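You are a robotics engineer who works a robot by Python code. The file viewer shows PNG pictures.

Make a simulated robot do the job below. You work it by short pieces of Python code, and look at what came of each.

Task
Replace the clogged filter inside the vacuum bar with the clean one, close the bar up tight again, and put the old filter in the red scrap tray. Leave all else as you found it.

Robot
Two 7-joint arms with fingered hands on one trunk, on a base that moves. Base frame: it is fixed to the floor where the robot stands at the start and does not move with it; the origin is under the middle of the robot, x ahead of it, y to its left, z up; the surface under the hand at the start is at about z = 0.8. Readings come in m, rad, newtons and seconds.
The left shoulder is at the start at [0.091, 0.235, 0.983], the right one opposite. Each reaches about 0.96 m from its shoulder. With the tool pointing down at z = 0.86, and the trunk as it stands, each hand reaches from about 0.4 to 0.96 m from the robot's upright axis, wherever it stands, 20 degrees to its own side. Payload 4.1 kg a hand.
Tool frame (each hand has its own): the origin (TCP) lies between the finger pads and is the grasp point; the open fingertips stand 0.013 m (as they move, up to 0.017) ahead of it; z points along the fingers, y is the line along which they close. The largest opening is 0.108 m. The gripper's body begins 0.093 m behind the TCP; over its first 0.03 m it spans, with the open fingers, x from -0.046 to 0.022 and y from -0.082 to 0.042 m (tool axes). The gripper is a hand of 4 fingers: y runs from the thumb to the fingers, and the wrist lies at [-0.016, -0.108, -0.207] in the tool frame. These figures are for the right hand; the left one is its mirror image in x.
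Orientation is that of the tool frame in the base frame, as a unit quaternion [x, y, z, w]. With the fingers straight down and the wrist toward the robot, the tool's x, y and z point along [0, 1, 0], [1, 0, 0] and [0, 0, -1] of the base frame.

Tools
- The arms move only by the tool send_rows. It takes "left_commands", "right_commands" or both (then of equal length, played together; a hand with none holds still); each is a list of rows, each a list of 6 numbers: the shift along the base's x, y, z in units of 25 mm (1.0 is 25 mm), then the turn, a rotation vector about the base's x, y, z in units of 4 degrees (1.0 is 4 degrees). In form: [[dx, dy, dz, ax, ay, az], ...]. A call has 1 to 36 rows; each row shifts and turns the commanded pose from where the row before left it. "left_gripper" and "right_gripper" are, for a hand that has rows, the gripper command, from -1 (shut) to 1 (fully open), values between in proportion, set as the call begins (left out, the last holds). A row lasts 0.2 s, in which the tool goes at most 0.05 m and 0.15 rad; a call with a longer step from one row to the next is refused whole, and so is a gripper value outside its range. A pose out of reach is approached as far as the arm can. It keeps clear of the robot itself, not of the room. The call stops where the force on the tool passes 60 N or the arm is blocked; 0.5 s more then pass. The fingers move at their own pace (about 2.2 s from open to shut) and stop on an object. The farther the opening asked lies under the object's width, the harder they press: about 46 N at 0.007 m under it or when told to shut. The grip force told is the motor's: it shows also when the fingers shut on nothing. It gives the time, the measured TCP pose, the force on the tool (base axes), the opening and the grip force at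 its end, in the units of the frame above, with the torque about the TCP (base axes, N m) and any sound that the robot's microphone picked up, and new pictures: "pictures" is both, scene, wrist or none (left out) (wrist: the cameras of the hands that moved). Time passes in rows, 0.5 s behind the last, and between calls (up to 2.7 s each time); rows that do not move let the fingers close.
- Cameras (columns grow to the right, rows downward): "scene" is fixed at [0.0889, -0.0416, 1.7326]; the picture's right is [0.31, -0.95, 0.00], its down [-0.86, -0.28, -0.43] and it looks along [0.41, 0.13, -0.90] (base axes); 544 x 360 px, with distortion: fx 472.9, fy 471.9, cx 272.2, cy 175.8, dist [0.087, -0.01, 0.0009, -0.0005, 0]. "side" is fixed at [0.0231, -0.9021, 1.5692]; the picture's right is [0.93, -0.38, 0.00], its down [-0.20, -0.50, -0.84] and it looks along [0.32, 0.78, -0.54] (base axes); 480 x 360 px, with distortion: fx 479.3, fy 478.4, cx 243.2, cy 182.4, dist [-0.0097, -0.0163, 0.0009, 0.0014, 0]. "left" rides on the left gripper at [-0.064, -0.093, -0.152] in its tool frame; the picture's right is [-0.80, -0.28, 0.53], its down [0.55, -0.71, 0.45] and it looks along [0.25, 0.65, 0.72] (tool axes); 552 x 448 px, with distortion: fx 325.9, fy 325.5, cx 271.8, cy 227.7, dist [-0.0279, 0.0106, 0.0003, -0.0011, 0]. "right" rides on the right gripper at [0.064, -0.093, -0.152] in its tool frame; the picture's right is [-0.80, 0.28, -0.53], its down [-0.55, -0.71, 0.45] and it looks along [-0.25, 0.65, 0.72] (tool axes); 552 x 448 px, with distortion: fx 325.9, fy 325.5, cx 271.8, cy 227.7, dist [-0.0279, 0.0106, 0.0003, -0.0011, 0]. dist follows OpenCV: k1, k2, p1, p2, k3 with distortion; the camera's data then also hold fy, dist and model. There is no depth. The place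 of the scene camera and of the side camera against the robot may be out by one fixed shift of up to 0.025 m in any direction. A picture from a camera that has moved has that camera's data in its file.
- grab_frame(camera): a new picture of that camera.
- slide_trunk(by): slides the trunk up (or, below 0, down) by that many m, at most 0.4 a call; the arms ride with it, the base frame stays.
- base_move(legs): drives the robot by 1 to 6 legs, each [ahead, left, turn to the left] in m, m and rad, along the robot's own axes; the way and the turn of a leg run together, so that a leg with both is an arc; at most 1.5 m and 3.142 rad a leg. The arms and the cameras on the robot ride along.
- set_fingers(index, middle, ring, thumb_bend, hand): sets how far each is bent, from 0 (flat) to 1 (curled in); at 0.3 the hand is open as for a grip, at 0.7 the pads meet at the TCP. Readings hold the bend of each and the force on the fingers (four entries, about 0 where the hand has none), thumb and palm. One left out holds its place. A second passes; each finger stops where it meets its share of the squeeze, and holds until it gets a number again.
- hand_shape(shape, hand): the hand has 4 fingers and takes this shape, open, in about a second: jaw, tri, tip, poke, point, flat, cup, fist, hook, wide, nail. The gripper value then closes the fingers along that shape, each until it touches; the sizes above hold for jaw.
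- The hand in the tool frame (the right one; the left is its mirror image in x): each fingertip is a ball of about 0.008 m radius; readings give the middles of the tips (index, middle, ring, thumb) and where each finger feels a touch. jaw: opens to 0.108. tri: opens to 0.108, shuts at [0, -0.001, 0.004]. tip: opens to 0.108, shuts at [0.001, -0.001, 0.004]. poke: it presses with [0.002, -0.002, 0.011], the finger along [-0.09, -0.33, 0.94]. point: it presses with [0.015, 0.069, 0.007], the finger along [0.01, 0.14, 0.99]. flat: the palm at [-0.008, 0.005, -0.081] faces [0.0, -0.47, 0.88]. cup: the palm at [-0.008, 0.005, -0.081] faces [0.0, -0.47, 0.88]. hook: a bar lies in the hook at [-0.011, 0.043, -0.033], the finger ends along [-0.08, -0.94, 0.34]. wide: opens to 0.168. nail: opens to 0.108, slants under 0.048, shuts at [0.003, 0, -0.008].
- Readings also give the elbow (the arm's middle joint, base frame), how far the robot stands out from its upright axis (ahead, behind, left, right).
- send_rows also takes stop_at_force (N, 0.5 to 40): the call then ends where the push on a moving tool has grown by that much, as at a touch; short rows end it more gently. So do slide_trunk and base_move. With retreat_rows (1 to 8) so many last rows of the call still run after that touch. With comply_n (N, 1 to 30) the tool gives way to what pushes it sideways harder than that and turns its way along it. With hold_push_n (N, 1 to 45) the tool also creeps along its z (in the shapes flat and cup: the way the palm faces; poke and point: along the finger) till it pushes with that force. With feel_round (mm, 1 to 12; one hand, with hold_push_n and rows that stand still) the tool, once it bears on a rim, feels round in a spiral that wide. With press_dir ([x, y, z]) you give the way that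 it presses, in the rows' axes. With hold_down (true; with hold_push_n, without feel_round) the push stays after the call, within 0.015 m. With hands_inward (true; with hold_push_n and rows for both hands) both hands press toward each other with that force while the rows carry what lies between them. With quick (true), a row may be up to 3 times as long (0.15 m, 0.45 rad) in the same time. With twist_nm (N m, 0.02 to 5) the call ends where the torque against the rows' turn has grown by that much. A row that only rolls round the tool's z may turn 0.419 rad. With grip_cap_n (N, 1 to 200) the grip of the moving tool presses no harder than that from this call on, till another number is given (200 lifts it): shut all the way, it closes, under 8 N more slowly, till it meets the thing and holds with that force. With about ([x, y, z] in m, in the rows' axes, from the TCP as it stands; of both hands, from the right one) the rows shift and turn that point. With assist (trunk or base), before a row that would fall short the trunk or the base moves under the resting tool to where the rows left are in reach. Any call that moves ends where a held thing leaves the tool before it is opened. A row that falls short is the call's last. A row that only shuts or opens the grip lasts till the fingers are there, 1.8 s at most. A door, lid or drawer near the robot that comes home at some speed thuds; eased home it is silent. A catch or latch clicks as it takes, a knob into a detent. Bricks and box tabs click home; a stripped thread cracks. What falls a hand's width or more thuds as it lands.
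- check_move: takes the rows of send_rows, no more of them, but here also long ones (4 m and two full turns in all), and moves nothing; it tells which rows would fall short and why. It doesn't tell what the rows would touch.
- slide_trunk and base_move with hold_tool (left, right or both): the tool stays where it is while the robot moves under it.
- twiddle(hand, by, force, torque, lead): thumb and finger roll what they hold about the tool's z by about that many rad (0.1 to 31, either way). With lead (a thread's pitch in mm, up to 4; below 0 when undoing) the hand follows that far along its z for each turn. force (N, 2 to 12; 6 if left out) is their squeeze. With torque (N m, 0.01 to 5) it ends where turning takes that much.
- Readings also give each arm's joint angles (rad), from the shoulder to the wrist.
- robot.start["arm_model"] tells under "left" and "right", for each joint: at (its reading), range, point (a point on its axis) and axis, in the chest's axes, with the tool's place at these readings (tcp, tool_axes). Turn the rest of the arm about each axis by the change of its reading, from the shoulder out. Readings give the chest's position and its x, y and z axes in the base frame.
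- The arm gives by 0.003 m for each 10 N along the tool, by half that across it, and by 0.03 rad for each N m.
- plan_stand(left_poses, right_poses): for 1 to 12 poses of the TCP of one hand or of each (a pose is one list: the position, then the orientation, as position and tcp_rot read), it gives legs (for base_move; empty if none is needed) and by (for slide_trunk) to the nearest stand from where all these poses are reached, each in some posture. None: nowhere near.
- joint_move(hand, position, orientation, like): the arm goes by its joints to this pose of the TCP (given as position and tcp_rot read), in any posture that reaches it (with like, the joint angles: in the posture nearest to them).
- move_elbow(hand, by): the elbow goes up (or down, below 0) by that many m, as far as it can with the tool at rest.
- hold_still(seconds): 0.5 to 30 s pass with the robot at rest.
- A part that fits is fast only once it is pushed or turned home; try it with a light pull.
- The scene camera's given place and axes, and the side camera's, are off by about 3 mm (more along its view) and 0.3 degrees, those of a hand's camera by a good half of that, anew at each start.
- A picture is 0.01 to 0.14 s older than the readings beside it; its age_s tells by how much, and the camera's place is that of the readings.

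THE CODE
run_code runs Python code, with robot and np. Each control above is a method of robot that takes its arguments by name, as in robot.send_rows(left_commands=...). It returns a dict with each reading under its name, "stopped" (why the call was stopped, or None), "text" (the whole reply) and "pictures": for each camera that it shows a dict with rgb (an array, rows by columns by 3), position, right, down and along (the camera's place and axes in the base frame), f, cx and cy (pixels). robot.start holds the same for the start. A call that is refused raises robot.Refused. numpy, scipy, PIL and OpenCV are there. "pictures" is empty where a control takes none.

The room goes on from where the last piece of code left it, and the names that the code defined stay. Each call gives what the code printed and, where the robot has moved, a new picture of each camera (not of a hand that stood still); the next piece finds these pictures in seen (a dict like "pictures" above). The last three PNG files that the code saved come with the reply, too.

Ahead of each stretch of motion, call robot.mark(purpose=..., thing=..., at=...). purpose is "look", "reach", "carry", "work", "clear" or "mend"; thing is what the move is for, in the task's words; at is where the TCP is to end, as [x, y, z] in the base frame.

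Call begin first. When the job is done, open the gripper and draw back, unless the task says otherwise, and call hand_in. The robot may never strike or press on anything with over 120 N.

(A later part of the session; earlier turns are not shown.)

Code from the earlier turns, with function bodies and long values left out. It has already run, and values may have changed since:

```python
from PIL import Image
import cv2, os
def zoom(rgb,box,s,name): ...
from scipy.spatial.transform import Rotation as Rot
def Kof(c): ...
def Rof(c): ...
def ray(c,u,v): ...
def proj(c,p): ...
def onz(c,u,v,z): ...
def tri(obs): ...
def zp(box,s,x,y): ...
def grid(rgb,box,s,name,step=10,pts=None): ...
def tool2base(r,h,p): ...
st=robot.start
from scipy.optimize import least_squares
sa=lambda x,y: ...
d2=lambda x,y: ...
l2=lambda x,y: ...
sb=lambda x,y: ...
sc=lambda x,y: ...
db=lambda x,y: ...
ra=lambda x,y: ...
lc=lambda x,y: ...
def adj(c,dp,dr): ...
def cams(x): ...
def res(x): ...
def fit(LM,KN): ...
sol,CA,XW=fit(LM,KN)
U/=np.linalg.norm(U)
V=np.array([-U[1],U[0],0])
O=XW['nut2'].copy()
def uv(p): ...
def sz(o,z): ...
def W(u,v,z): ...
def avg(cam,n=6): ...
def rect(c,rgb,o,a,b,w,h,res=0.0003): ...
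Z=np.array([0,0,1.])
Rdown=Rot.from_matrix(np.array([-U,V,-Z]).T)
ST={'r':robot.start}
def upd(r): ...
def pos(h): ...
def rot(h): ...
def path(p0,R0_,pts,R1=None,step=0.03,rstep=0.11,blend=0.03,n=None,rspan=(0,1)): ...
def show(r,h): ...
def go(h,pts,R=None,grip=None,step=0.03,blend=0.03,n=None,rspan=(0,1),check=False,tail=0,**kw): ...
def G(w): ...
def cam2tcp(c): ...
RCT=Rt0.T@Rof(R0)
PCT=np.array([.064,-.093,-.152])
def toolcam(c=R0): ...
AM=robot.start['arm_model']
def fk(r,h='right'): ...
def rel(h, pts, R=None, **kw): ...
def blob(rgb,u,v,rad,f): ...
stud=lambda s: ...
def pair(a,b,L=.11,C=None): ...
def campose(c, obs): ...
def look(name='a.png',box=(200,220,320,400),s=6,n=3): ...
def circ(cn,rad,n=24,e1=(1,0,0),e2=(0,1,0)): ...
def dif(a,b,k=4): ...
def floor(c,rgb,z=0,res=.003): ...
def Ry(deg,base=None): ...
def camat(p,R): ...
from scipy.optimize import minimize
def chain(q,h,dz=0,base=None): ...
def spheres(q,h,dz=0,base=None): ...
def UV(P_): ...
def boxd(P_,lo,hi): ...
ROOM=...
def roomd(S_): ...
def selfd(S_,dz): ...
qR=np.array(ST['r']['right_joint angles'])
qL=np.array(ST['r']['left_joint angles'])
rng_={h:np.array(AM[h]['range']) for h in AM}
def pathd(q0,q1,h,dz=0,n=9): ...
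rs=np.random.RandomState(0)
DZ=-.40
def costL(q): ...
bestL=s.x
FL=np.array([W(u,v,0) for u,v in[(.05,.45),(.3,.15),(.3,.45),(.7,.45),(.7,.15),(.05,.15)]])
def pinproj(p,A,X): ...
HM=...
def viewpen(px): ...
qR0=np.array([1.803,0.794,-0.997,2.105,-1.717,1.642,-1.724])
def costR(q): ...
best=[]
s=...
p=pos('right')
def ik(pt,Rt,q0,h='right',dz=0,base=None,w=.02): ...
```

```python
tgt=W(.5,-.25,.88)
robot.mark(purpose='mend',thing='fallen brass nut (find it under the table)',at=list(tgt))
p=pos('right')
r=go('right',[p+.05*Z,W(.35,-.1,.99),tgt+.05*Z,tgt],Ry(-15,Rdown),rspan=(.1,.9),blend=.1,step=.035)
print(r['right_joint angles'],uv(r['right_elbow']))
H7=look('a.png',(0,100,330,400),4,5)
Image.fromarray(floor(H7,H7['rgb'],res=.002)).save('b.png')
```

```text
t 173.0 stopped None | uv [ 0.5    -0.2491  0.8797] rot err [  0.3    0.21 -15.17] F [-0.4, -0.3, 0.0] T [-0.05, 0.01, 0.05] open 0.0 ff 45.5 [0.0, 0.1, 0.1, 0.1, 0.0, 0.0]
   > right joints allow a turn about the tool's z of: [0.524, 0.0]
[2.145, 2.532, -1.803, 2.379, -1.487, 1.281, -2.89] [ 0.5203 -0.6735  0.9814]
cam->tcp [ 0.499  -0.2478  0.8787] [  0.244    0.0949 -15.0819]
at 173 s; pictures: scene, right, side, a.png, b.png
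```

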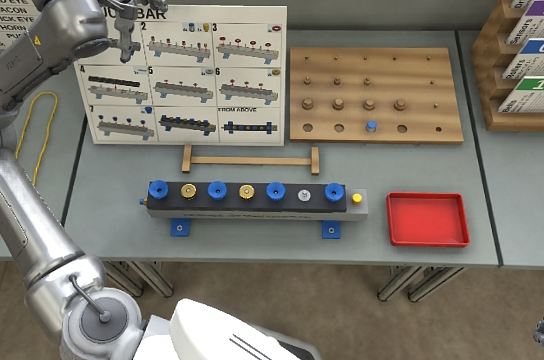

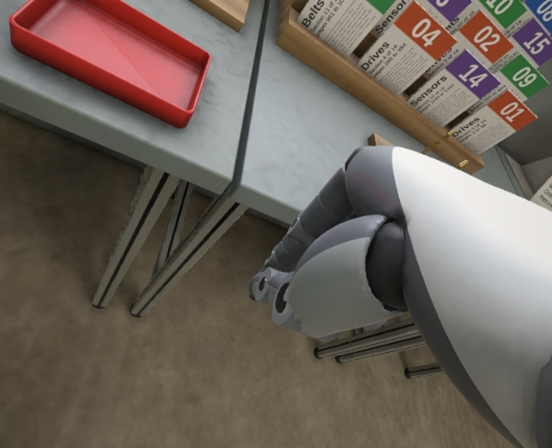

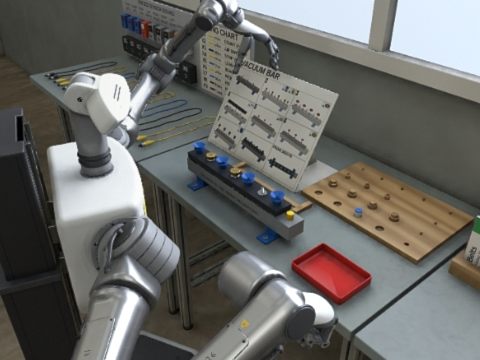

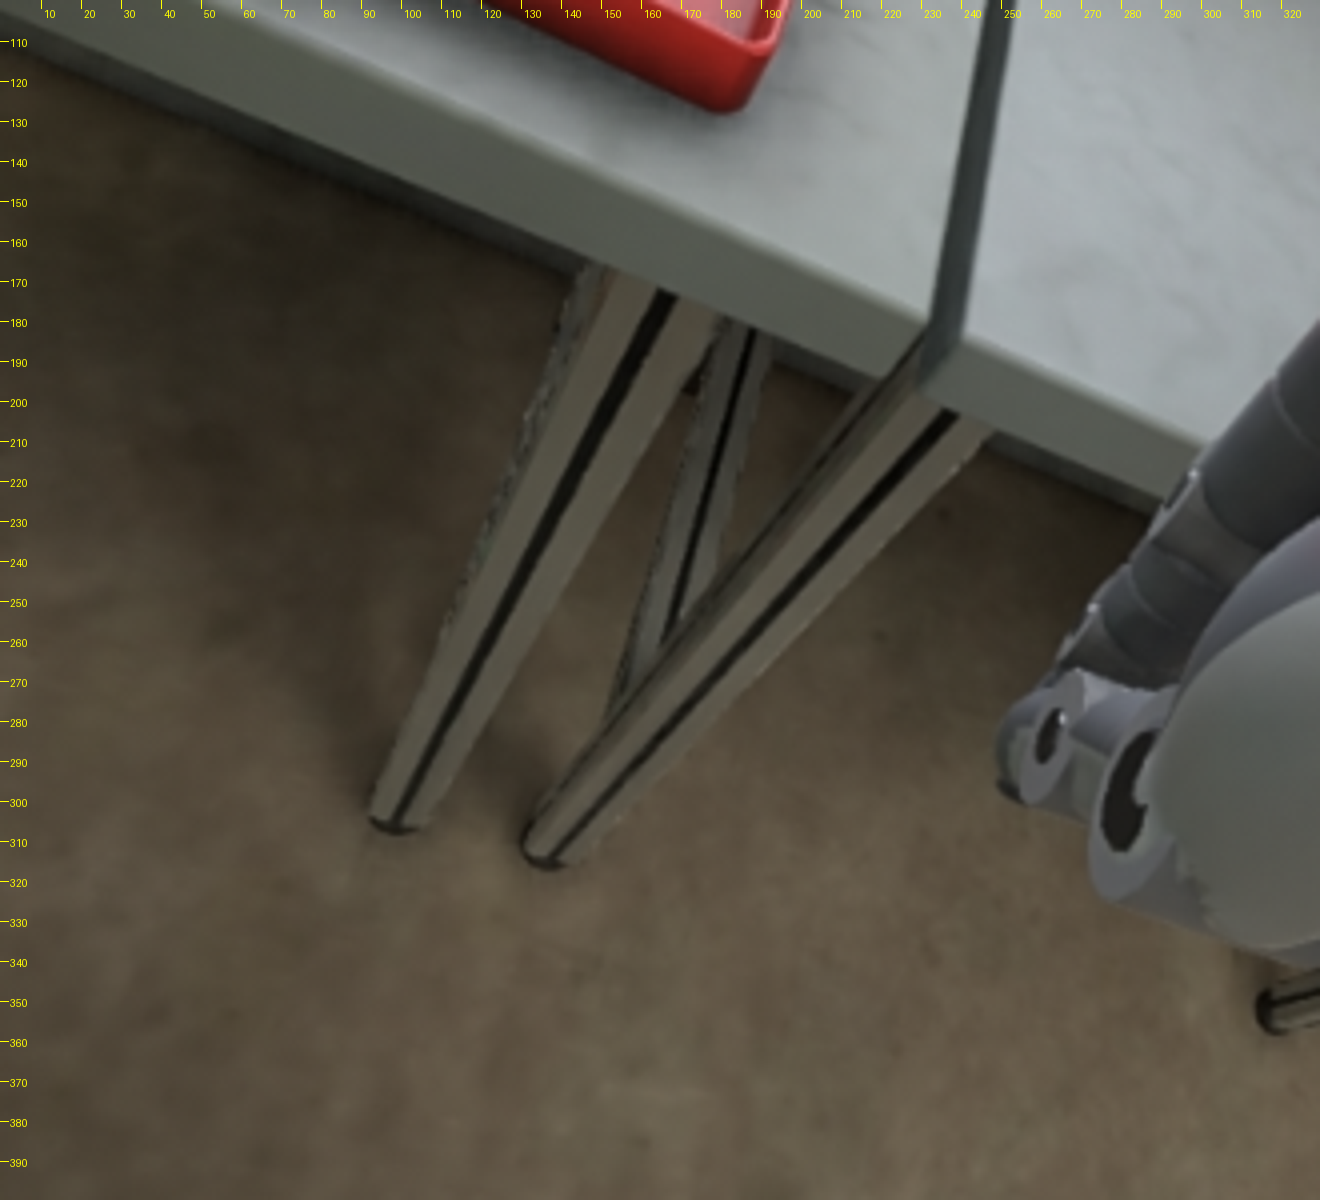

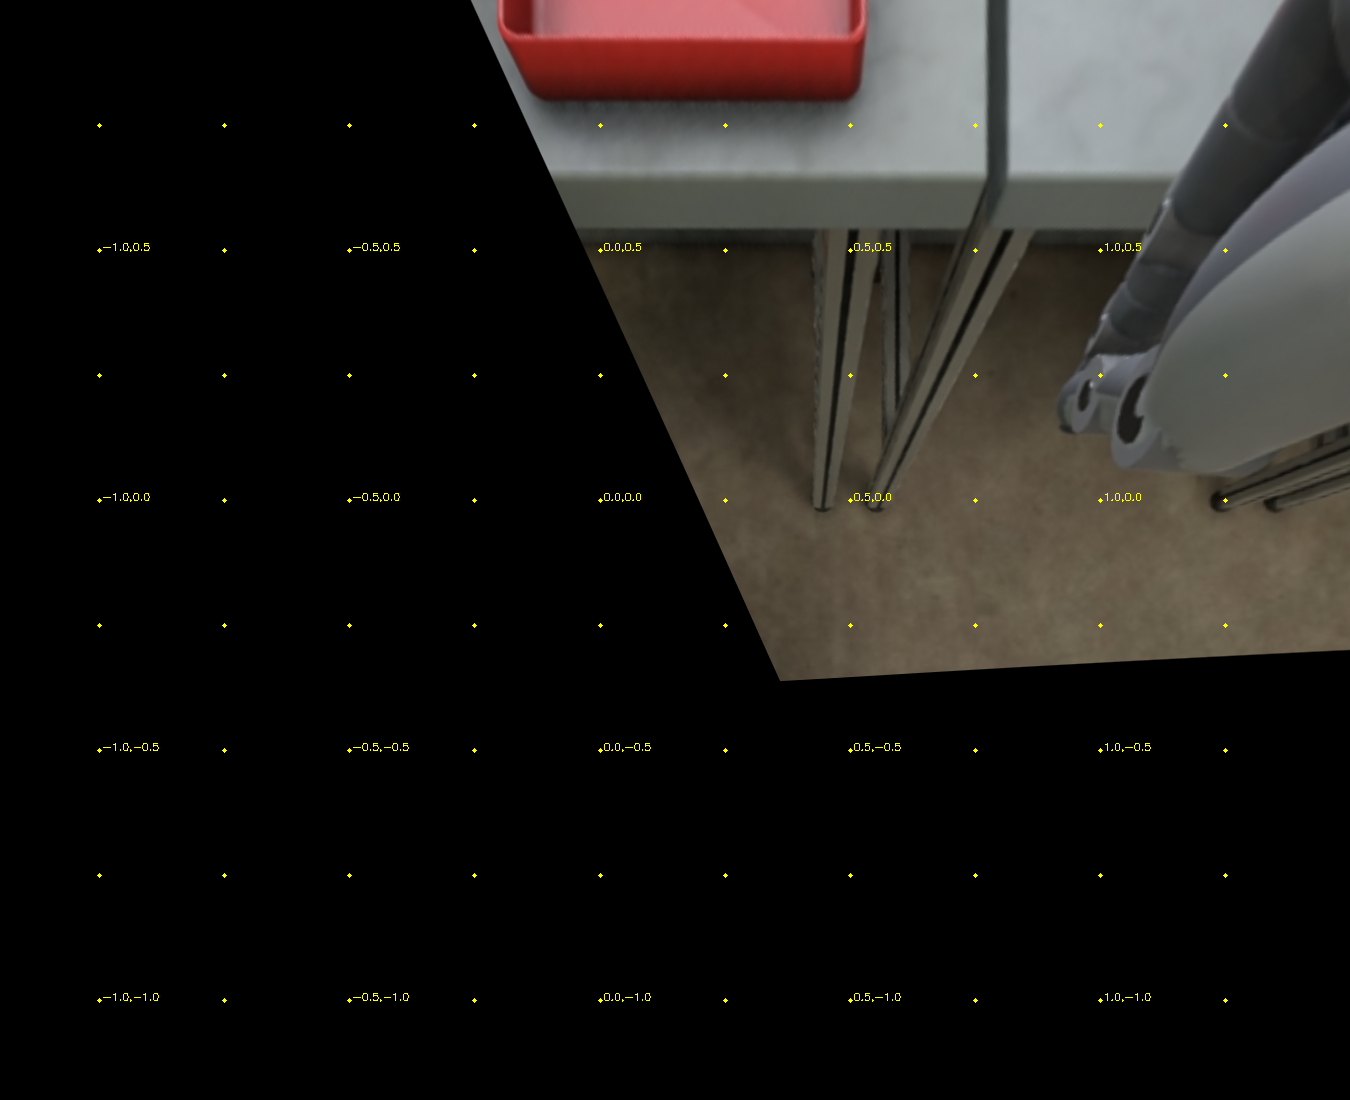

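```python
def avgf(cam,n=12):
    fr=[robot.grab_frame(camera=cam)['pictures'][cam] for _ in range(n)]
    c=dict(fr[-1]);c['f32']=np.mean([f['rgb'] for f in fr],0);c['rgb']=c['f32'].round().astype(np.uint8);return c
def bright(c,g=3): return np.clip(c['f32']*g,0,255).astype(np.uint8)
H7=avgf('right');S7=avgf('scene',8);D7=avgf('side',8)
grid(bright(H7,2.6),(0,100,330,330),5,'a.png',10)
grid(bright(S7,1.7),(0,250,544,360),3,'b.png',20)
grid(bright(D7,2.4),(0,150,480,360),3,'c.png',20)
```

```text
at 173 s; pictures: a.png, b.png, c.png
```

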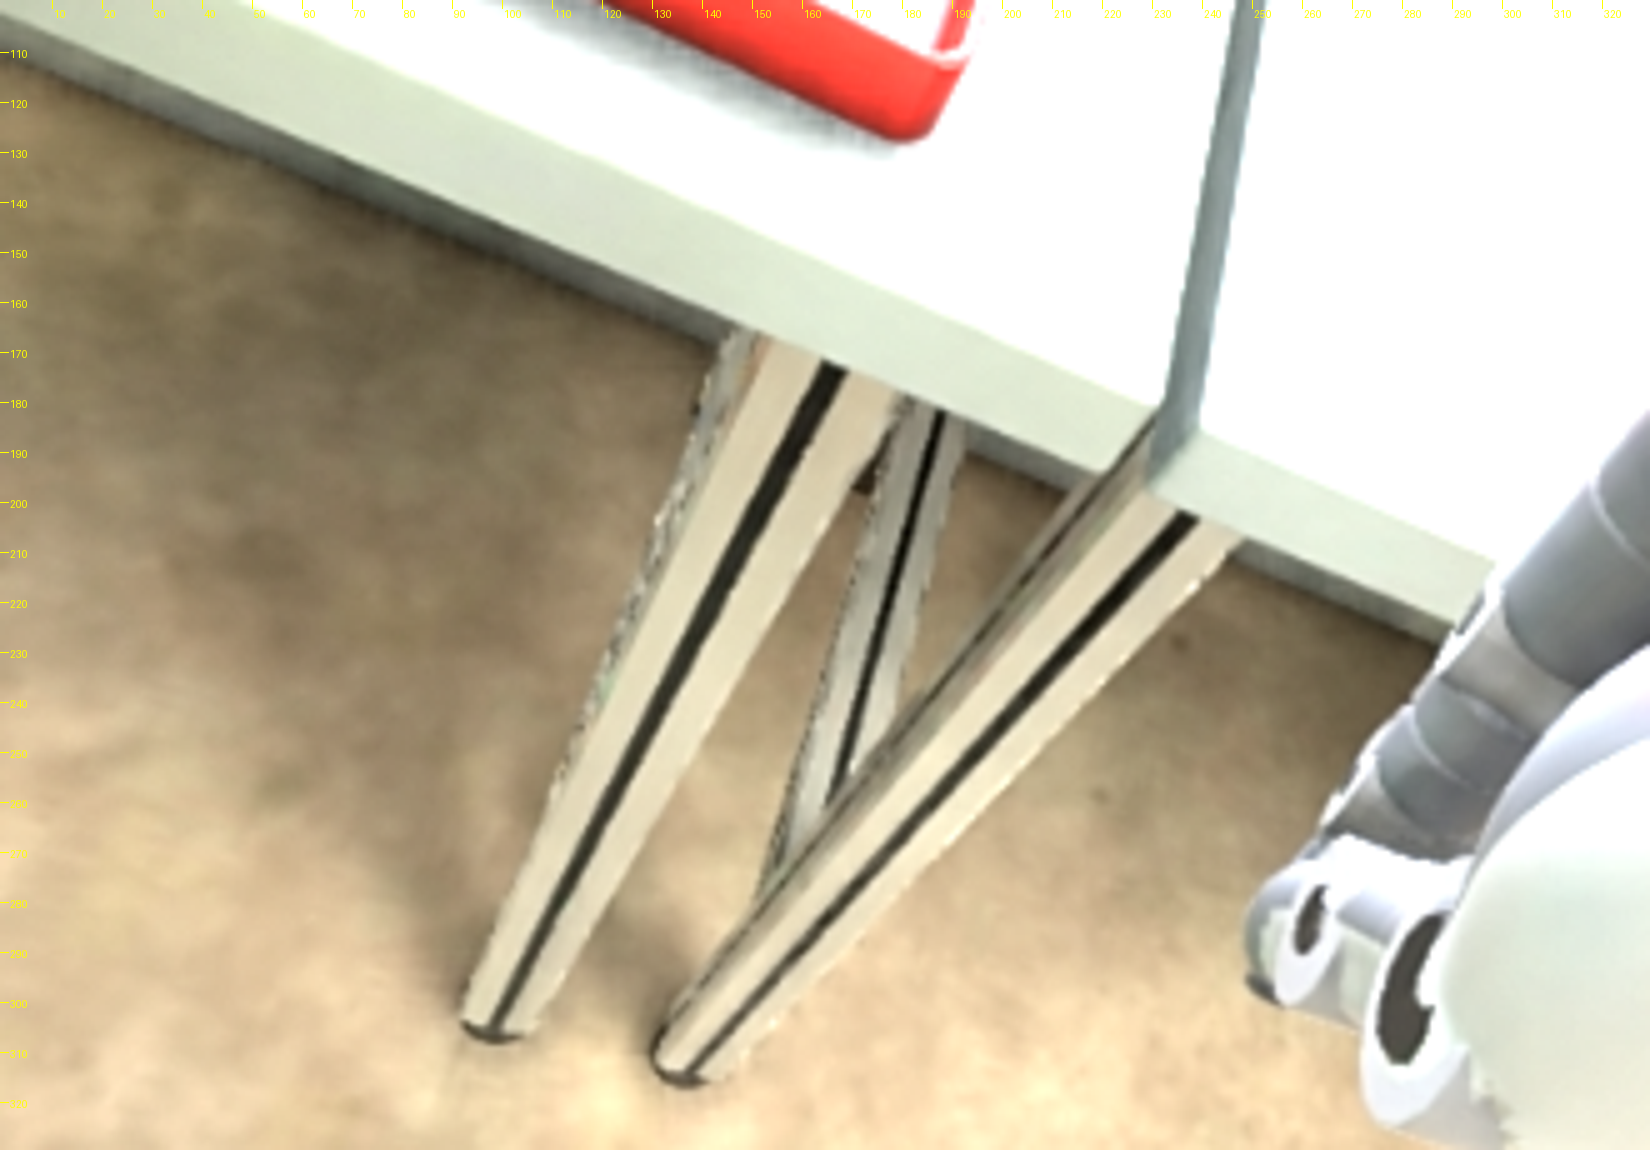

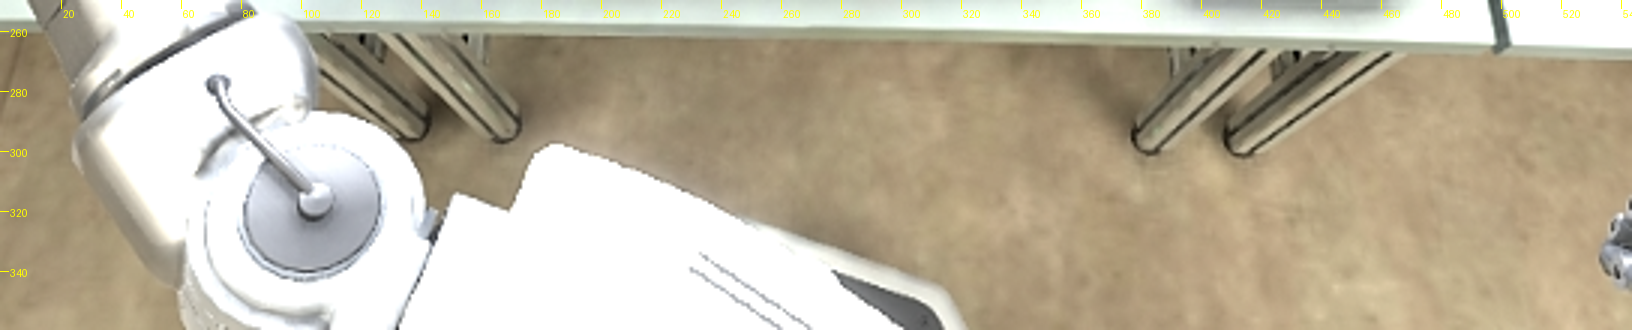

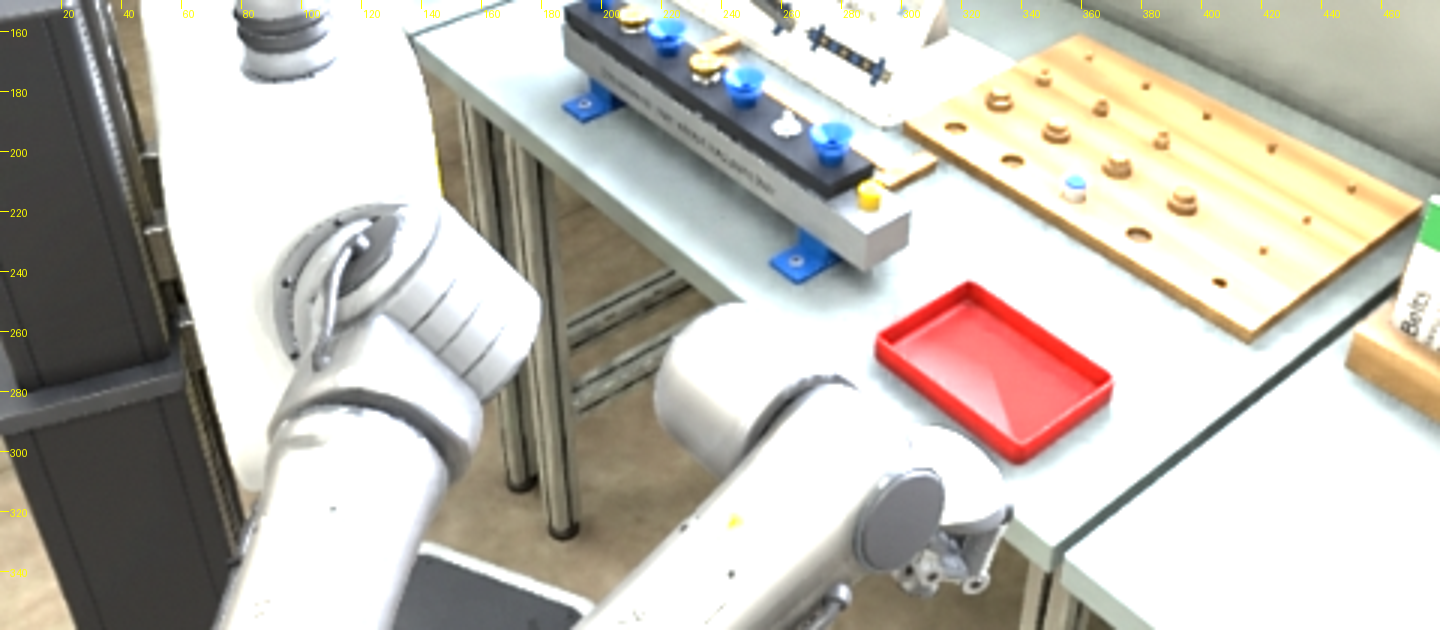

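```python
pL,AL=chain(bestL,'left');qs=[qL+(bestL-qL)*t for t in np.linspace(0,1,9)]
print(np.array([UV(chain(q,'left')[0])[[3,7]].ravel() for q in qs]).round(2))
robot.mark(purpose='mend',thing='fallen brass nut (clear the left arm of the table to get down to the floor)',at=list(pL[7]))
LEFT0=(pos('left').copy(),rot('left').as_quat(),qL.copy())
r=upd(robot.joint_move(hand='left',position=list(pL[7]),orientation=list(Rot.from_matrix(AL).as_quat()),like=list(bestL)));show(r,'left')
print(r['left_joint angles'],uv(r['left_elbow']),r['stands out'])
```

```text
[[-0.44  0.03  1.04 -0.18  0.22  1.09]
 [-0.47 -0.01  1.07 -0.24  0.2   1.15]
 [-0.5  -0.06  1.1  -0.3   0.17  1.21]
 [-0.53 -0.11  1.11 -0.35  0.12  1.27]
 [-0.54 -0.16  1.13 -0.39  0.05  1.32]
 [-0.55 -0.22  1.13 -0.42 -0.02  1.36]
 [-0.55 -0.28  1.14 -0.45 -0.1   1.39]
 [-0.55 -0.34  1.13 -0.46 -0.19  1.41]
 [-0.53 -0.4   1.12 -0.46 -0.28  1.42]]
t 176.4 stopped None | uv [-0.4567 -0.2807  1.4177] rot err [ 25.8  -61.64  31.6 ] F [-0.5, 0.4, -0.6] T [0.01, 0.03, 0.02] open 0.1077 ff 0.1 [0.1, 0.0, 0.0, 0.0, 0.0, 0.1]
[1.484, 2.459, 0.325, 2.005, 1.435, -1.936, 0.822] [-0.5345 -0.3946  1.1248] [0.36, 0.289, 0.601, 0.641]
at 176 s; pictures: scene, left, side
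```

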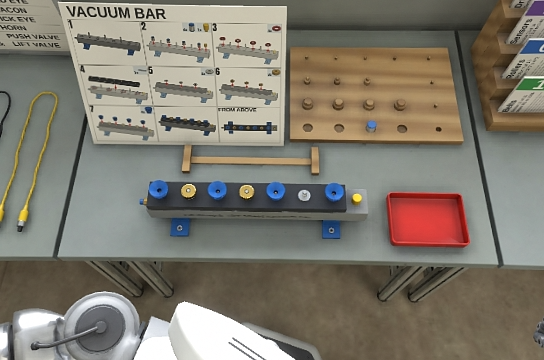

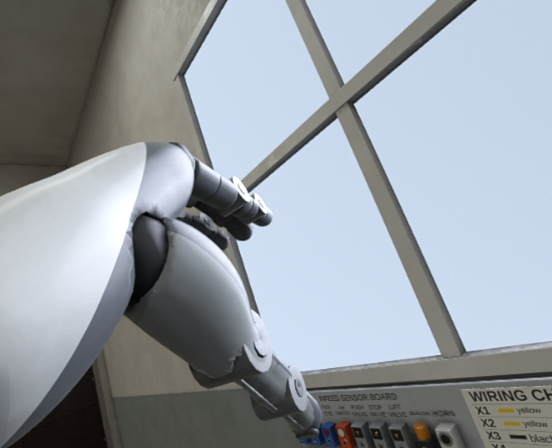

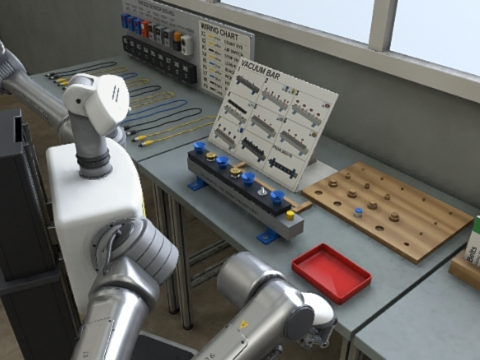

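```python
S8=avgf('scene',6);SCENE_REF=S8
for px,z in[((180,303),1.3),((180,303),1.4),((110,292),1.05),((150,318),1.1)]: print(uv(onz(CA['S'],*px,z)))
robot.mark(purpose='mend',thing='fallen brass nut (get down to look under the table)',at=list(pos('right')-.4*Z))
r=upd(robot.slide_trunk(by=-0.4));show(r,'right');print(r['chest position'],r['trunk travel left (down, up)'])
H8=avgf('right');grid(bright(H8,1.8),(0,0,552,448),3,'a.png',20)
Image.fromarray(floor(H8,bright(H8,1.8),res=.002)).save('b.png')
```

```text
[-0.027  -0.2802  1.3   ]
[-0.0076 -0.2986  1.4   ]
[-0.1745 -0.2199  1.05  ]
[-0.1015 -0.2623  1.1   ]
t 181.9 stopped None | uv [ 0.5009 -0.2507  0.4792] rot err [  0.32   0.05 -15.17] F [-0.2, 0.6, -0.3] T [0.0, 0.01, 0.0] open 0.0 ff 46.1 [0.1, 0.0, 0.0, 0.1, 0.0, 0.1]
[0.0007, 0.0003, 0.5694] [-0.075, 0.865]
at 182 s; pictures: scene, right, left, side, a.png, b.png
```

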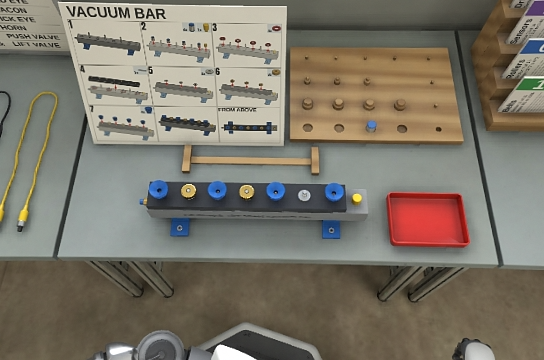

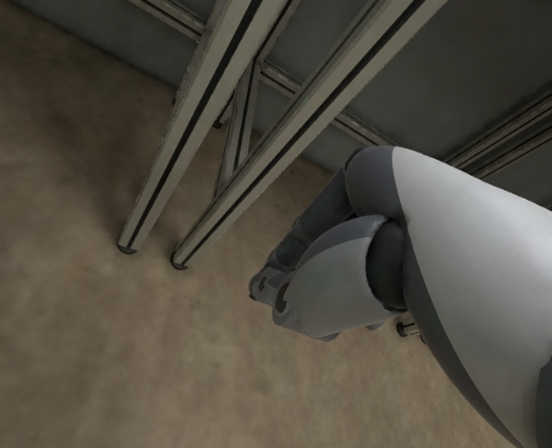

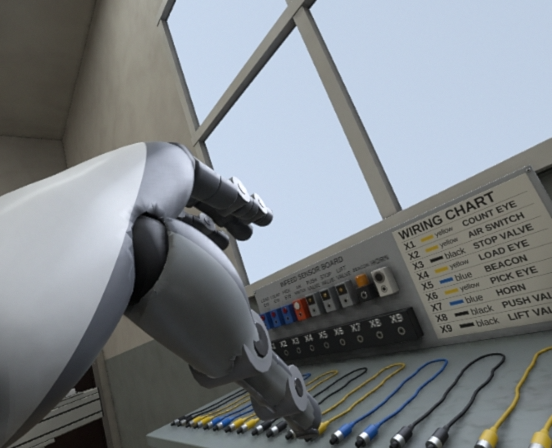

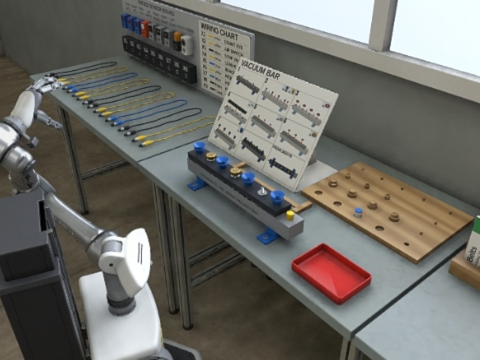

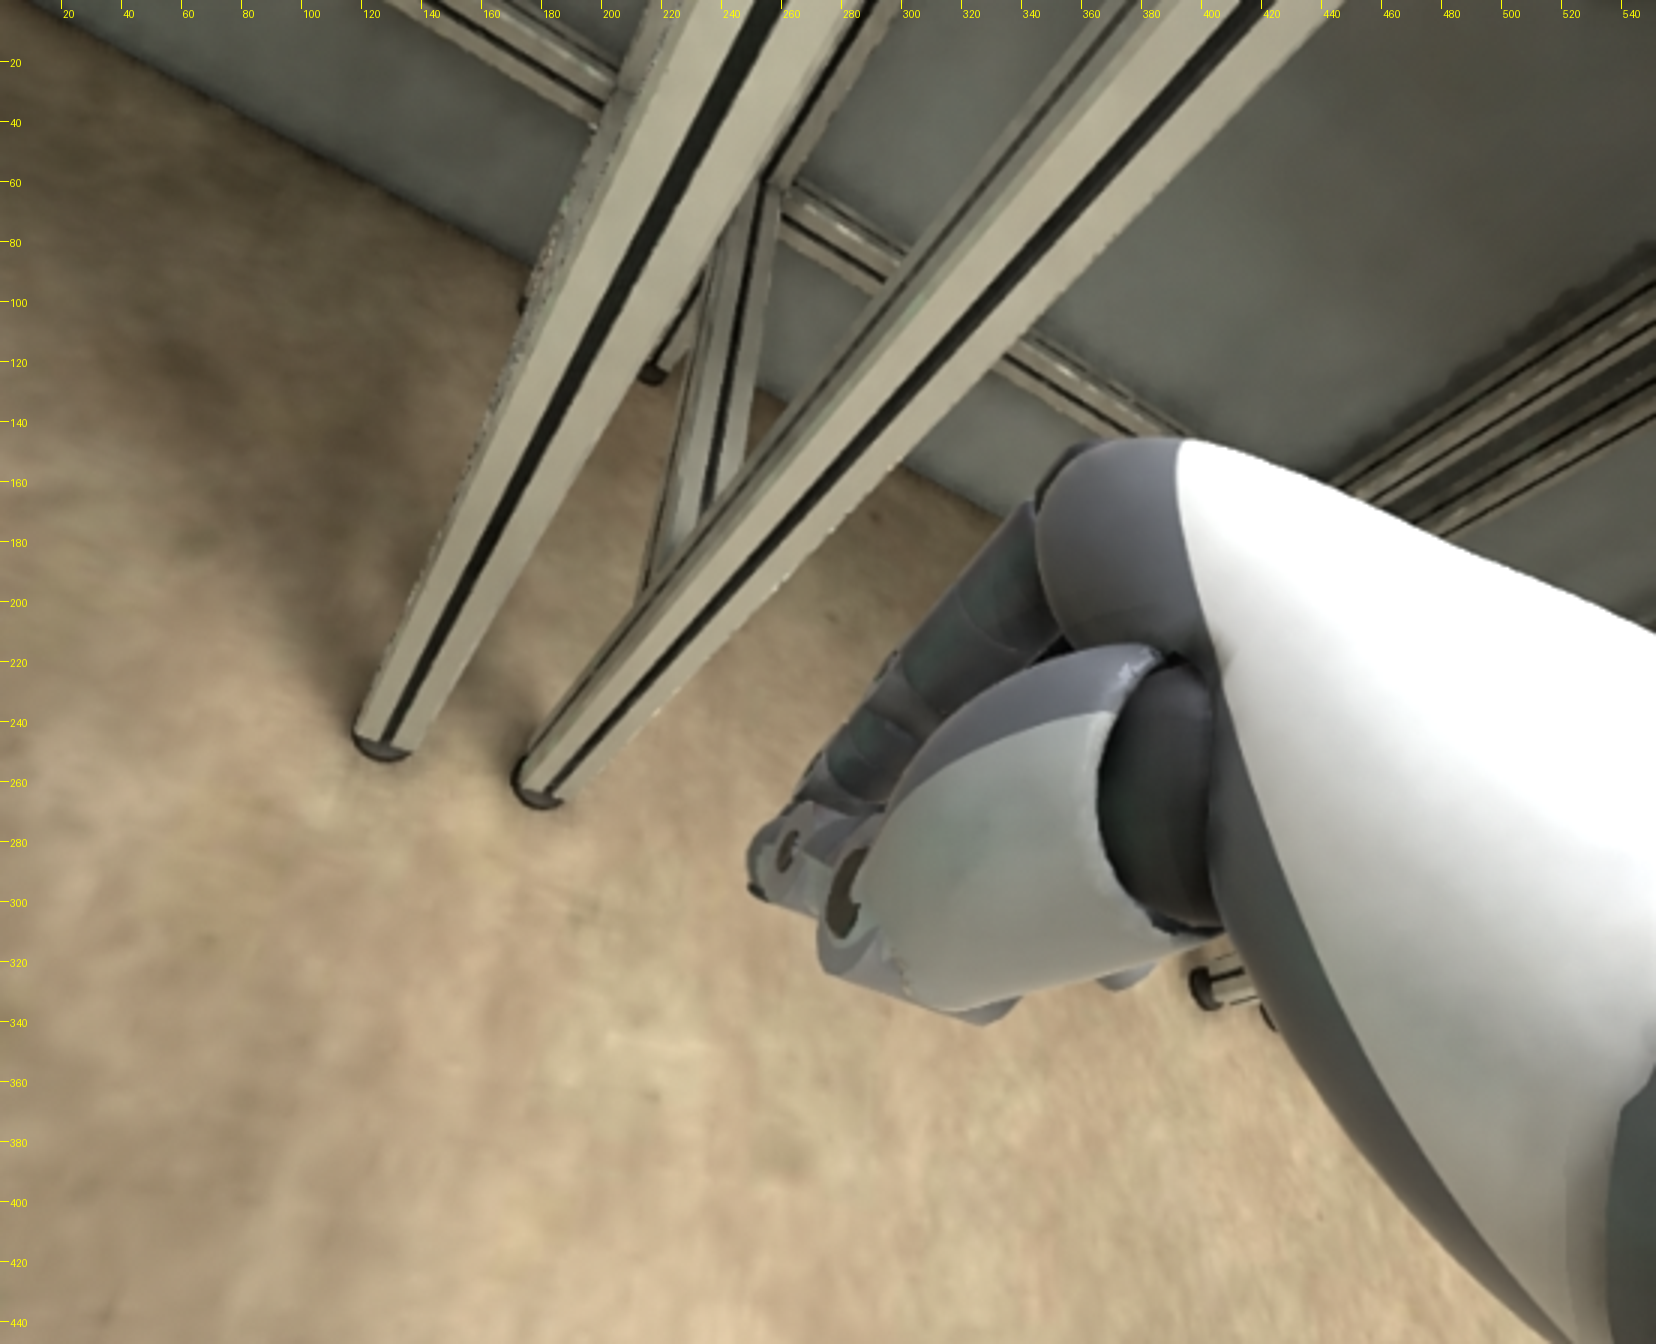

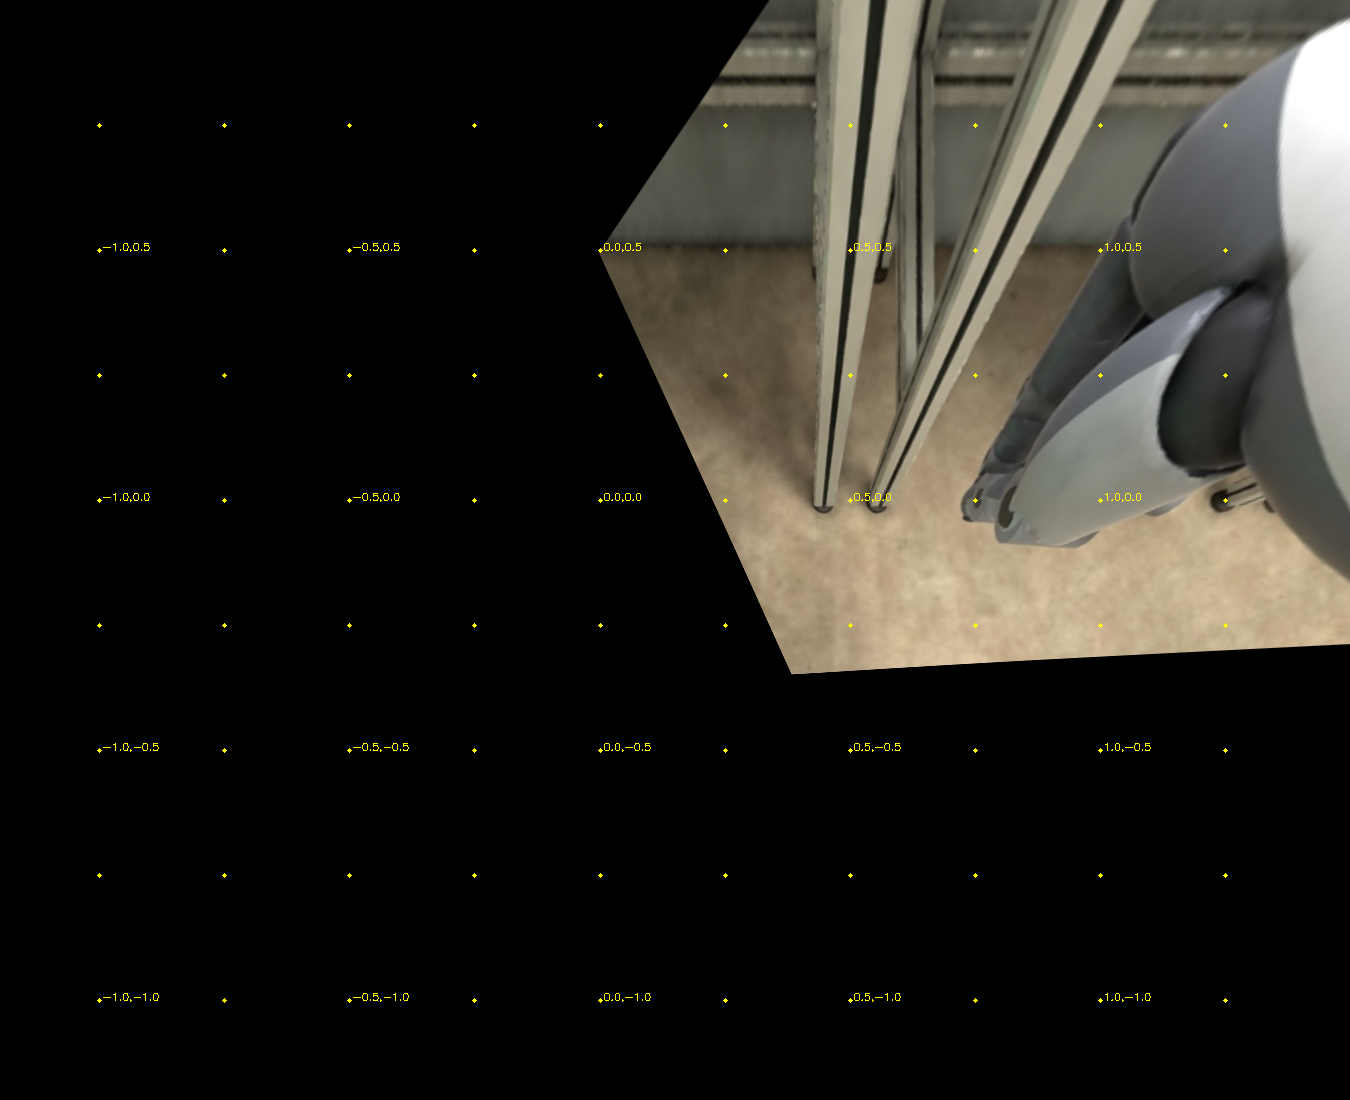

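```python
S9=avgf('scene',10);D9=avgf('side',12)
grid(bright(D9,2.8),(0,130,370,360),4,'a.png',20)
grid(bright(S9,1.7),(0,250,544,360),3,'b.png',20)
qR=np.array(r['right_joint angles']);DZ=r['chest position'][2]-st['chest position'][2]
for tgt,Rt in[(W(.27,-.05,.33),Rdown),(W(.25,-.05,.33),Ry(20,Rdown)),(W(.25,-.05,.33),Ry(35,Rdown)),(W(.22,0,.30),Ry(25,Rdown))]:
    print(uv(tgt),tgt);go('right',[W(.36,-.2,.38),tgt],Rt,check=True,rspan=(.3,1),blend=.1,step=.04)
    q,e=ik(tgt,Rt,qR,dz=DZ);print(q,e,UV(chain(q,'right',DZ)[0])[[3,5]].round(2).tolist(),roomd(spheres(q,'right',DZ)))
    print(proj(camat(tgt,Rt),[W(.05,.15,0),W(.5,.4,0),W(.5,.2,0),W(.7,.3,0),W(-.2,.4,0)]).round().tolist())
```

```text
[ 0.27 -0.05  0.33] [ 0.438  -0.1521  0.33  ]
right hand would fall short: row 3, 4, 5, 6, 7 (row 3: joint 4 at its end (1 is at the shoulder); short by 0.007 m and 0.0 rad; another posture of the arm reaches the last pose; with assist the robot looks for a place from which the rows are in reach)
right fingertips at the last pose, as now bent (base frame): [[0.45, -0.147, 0.325], [0.44, -0.16, 0.393], [0.442, -0.178, 0.402], [0.443, -0.146, 0.331]]
[ 1.5235  1.2225 -1.5085  2.4747 -2.2326  1.1726 -1.6617] 0.0006231285653815735 [[0.59, -0.24, 0.66], [0.29, -0.16, 0.54]] 0.05124110276814915
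[[78.0, 178.0], [328.0, 225.0], [310.0, 296.0], [385.0, 302.0], [42.0, 19.0]]
[ 0.25 -0.05  0.33] [ 0.4322 -0.133   0.33  ]
right hand would fall short: row 3, 4, 5, 6, 7 (row 3: joint 4 at its end (1 is at the shoulder); short by 0.011 m and 0.0 rad; another posture of the arm reaches the last pose; with assist the robot looks for a place from which the rows are in reach)
right fingertips at the last pose, as now bent (base frame): [[0.442, -0.124, 0.325], [0.437, -0.14, 0.393], [0.445, -0.156, 0.401], [0.435, -0.126, 0.331]]
[ 1.525   1.265  -1.5443  2.4179 -2.1485  0.8939 -2.055 ] 0.0005331865255977209 [[0.59, -0.25, 0.66], [0.3, -0.15, 0.54]] 0.06391136148793067
[[155.0, 192.0], [372.0, 298.0], [336.0, 366.0], [418.0, 400.0], [169.0, 65.0]]
[ 0.25 -0.05  0.33] [ 0.4322 -0.133   0.33  ]
right hand would fall short: row 4, 5, 6, 7 (row 4: joint 2, 4 at its end (1 is at the shoulder); short by 0.012 m and 0.0 rad; another posture of the arm reaches the last pose; with assist the robot looks for a place from which the rows are in reach)
right fingertips at the last pose, as now bent (base frame): [[0.439, -0.122, 0.325], [0.439, -0.139, 0.393], [0.451, -0.152, 0.401], [0.433, -0.126, 0.331]]
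[ 1.563   1.3104 -1.6536  2.3293 -1.9533  0.6497 -2.4964] 0.00039673009278302126 [[0.6, -0.27, 0.67], [0.33, -0.13, 0.54]] 0.06631163906751256
[[195.0, 207.0], [392.0, 360.0], [340.0, 423.0], [428.0, 489.0], [235.0, 99.0]]
[0.22 0.   0.3 ] [ 0.4712 -0.0897  0.3   ]
right hand would fall short: row 4, 5, 6, 7 (row 4: joint 2, 4 at its end (1 is at the shoulder); short by 0.036 m and 0.0 rad; another posture of the arm reaches the last pose; with assist the robot looks for a place from which the rows are in reach)
right fingertips at the last pose, as now bent (base frame): [[0.481, -0.08, 0.296], [0.477, -0.096, 0.364], [0.487, -0.112, 0.372], [0.473, -0.082, 0.302]]
[ 1.466   1.1004 -1.5326  2.2436 -2.1576  0.8468 -2.163 ] 0.0004644054442102815 [[0.57, -0.2, 0.63], [0.28, -0.09, 0.51]] 0.030763677575643578
[[160.0, 212.0], [391.0, 340.0], [349.0, 419.0], [439.0, 463.0], [189.0, 77.0]]
at 182 s; pictures: scene, side, a.png, b.png
```

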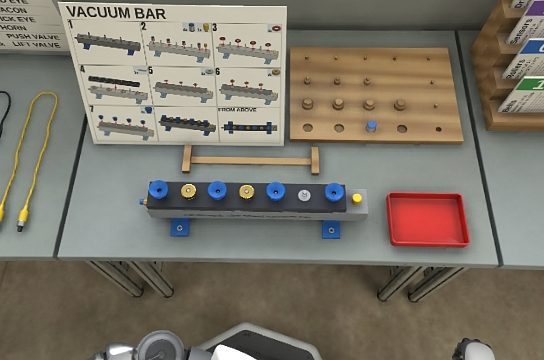

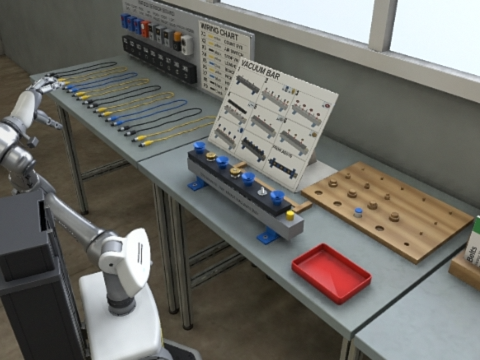

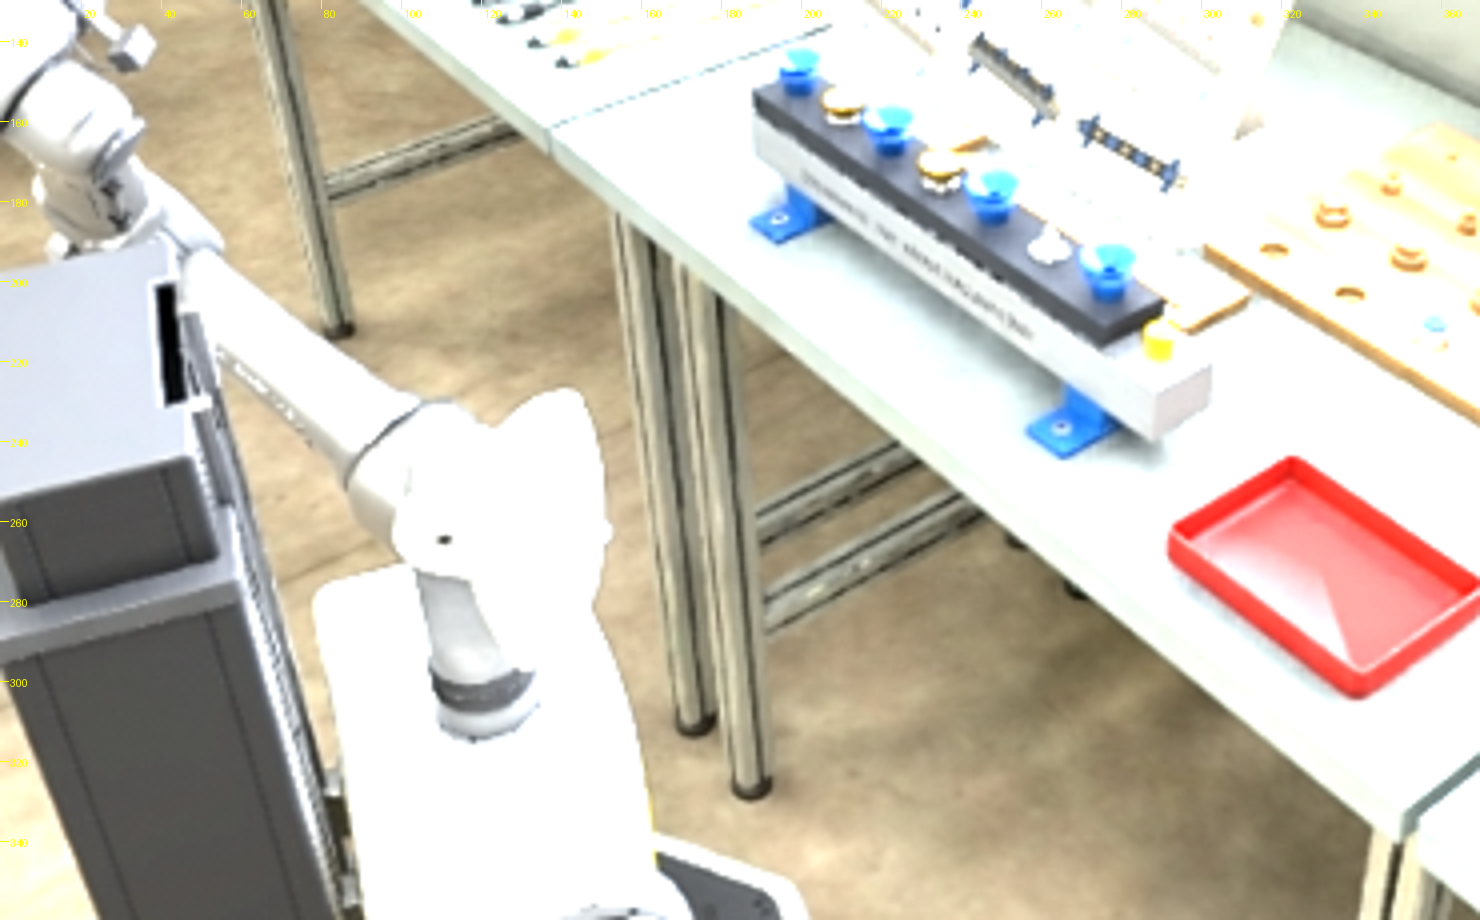

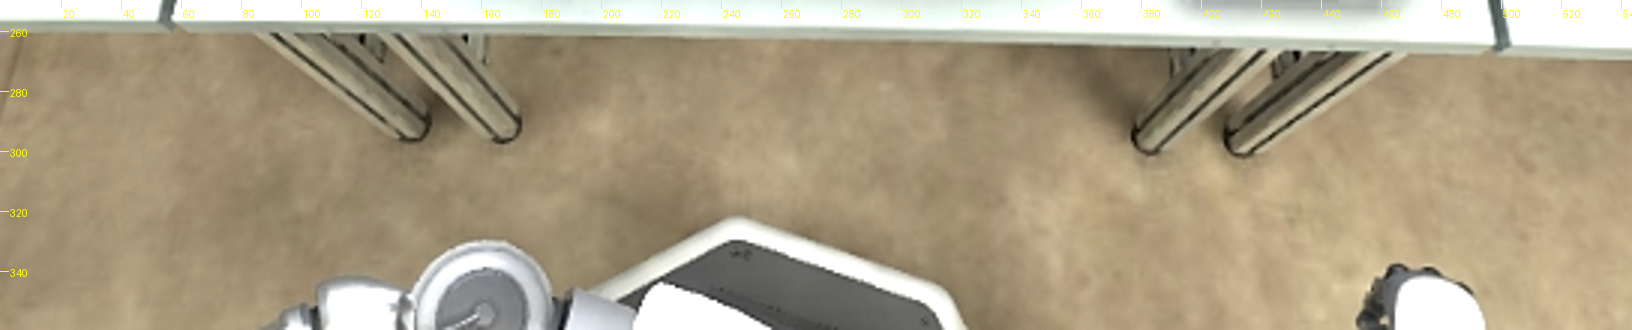

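```python
tgt=W(.30,-.15,.25);Rt=Ry(-20,Rdown)
go('right',[W(.45,-.23,.30),tgt],Rt,check=True,blend=.1,step=.035)
q,e=ik(tgt,Rt,qR,dz=DZ);print(q,e,UV(chain(q,'right',DZ)[0])[[3,5]].round(2).tolist(),roomd(spheres(q,'right',DZ)),selfd(spheres(q,'right',DZ),DZ))
print(proj(camat(tgt,Rt),[W(.05,.15,0),W(.5,.4,0),W(.5,.2,0),W(.7,.3,0),W(.8,.5,0),W(.3,-.25,0)]).round().tolist())
tgt=W(.25,-.08,.27);Rt=Ry(-25,Rdown)
go('right',[W(.45,-.23,.30),W(.33,-.17,.27),tgt],Rt,check=True,blend=.1,step=.035)
q,e=ik(tgt,Rt,qR,dz=DZ);print(q,e,UV(chain(q,'right',DZ)[0])[[3,5]].round(2).tolist(),roomd(spheres(q,'right',DZ)),selfd(spheres(q,'right',DZ),DZ))
print(proj(camat(tgt,Rt),[W(.05,.15,0),W(.5,.4,0),W(.5,.2,0),W(.7,.3,0),W(.8,.5,0),W(.3,-.25,0)]).round().tolist())
```

```text
right hand would fall short: row 5, 6, 7, 8, 9, 10, 11, 12 (row 5: joint 2, 4 at its end (1 is at the shoulder); short by 0.013 m and 0.0 rad; the last pose is in reach with the trunk moved by 0.1 m; with assist the robot looks for a place from which the rows are in reach)
right fingertips at the last pose, as now bent (base frame): [[0.364, -0.208, 0.246], [0.35, -0.218, 0.314], [0.346, -0.235, 0.322], [0.357, -0.205, 0.252]]
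[ 1.7866  0.8512 -2.1733  2.5033 -2.4774  1.2409 -0.8024] 0.5615128497869801 [[0.49, -0.12, 0.7], [0.28, -0.19, 0.45]] -0.06620824535987688 0.037027421236408856
[[-4.0, 91.0], [284.0, 113.0], [287.0, 180.0], [354.0, 176.0], [370.0, 135.0], [133.0, 469.0]]
right hand would fall short: row 5, 6, 7, 8, 9, 10, 11, 12, 13, 15 (row 5: joint 2, 4 at its end (1 is at the shoulder); short by 0.011 m and 0.0 rad; another posture of the arm reaches the last pose; with assist the robot looks for a place from which the rows are in reach)
right fingertips at the last pose, as now bent (base frame): [[0.416, -0.141, 0.265], [0.401, -0.149, 0.333], [0.396, -0.166, 0.341], [0.41, -0.137, 0.271]]
[ 1.7597  0.7611 -1.9339  2.5033 -2.3436  1.456  -0.7325] 0.013201915956671598 [[0.46, -0.1, 0.69], [0.22, -0.18, 0.48]] -0.06725694669980346 0.052916832621717896
[[-3.0, 161.0], [283.0, 135.0], [293.0, 209.0], [355.0, 193.0], [365.0, 145.0], [182.0, 542.0]]
at 182 s; pictures: scene, side
```

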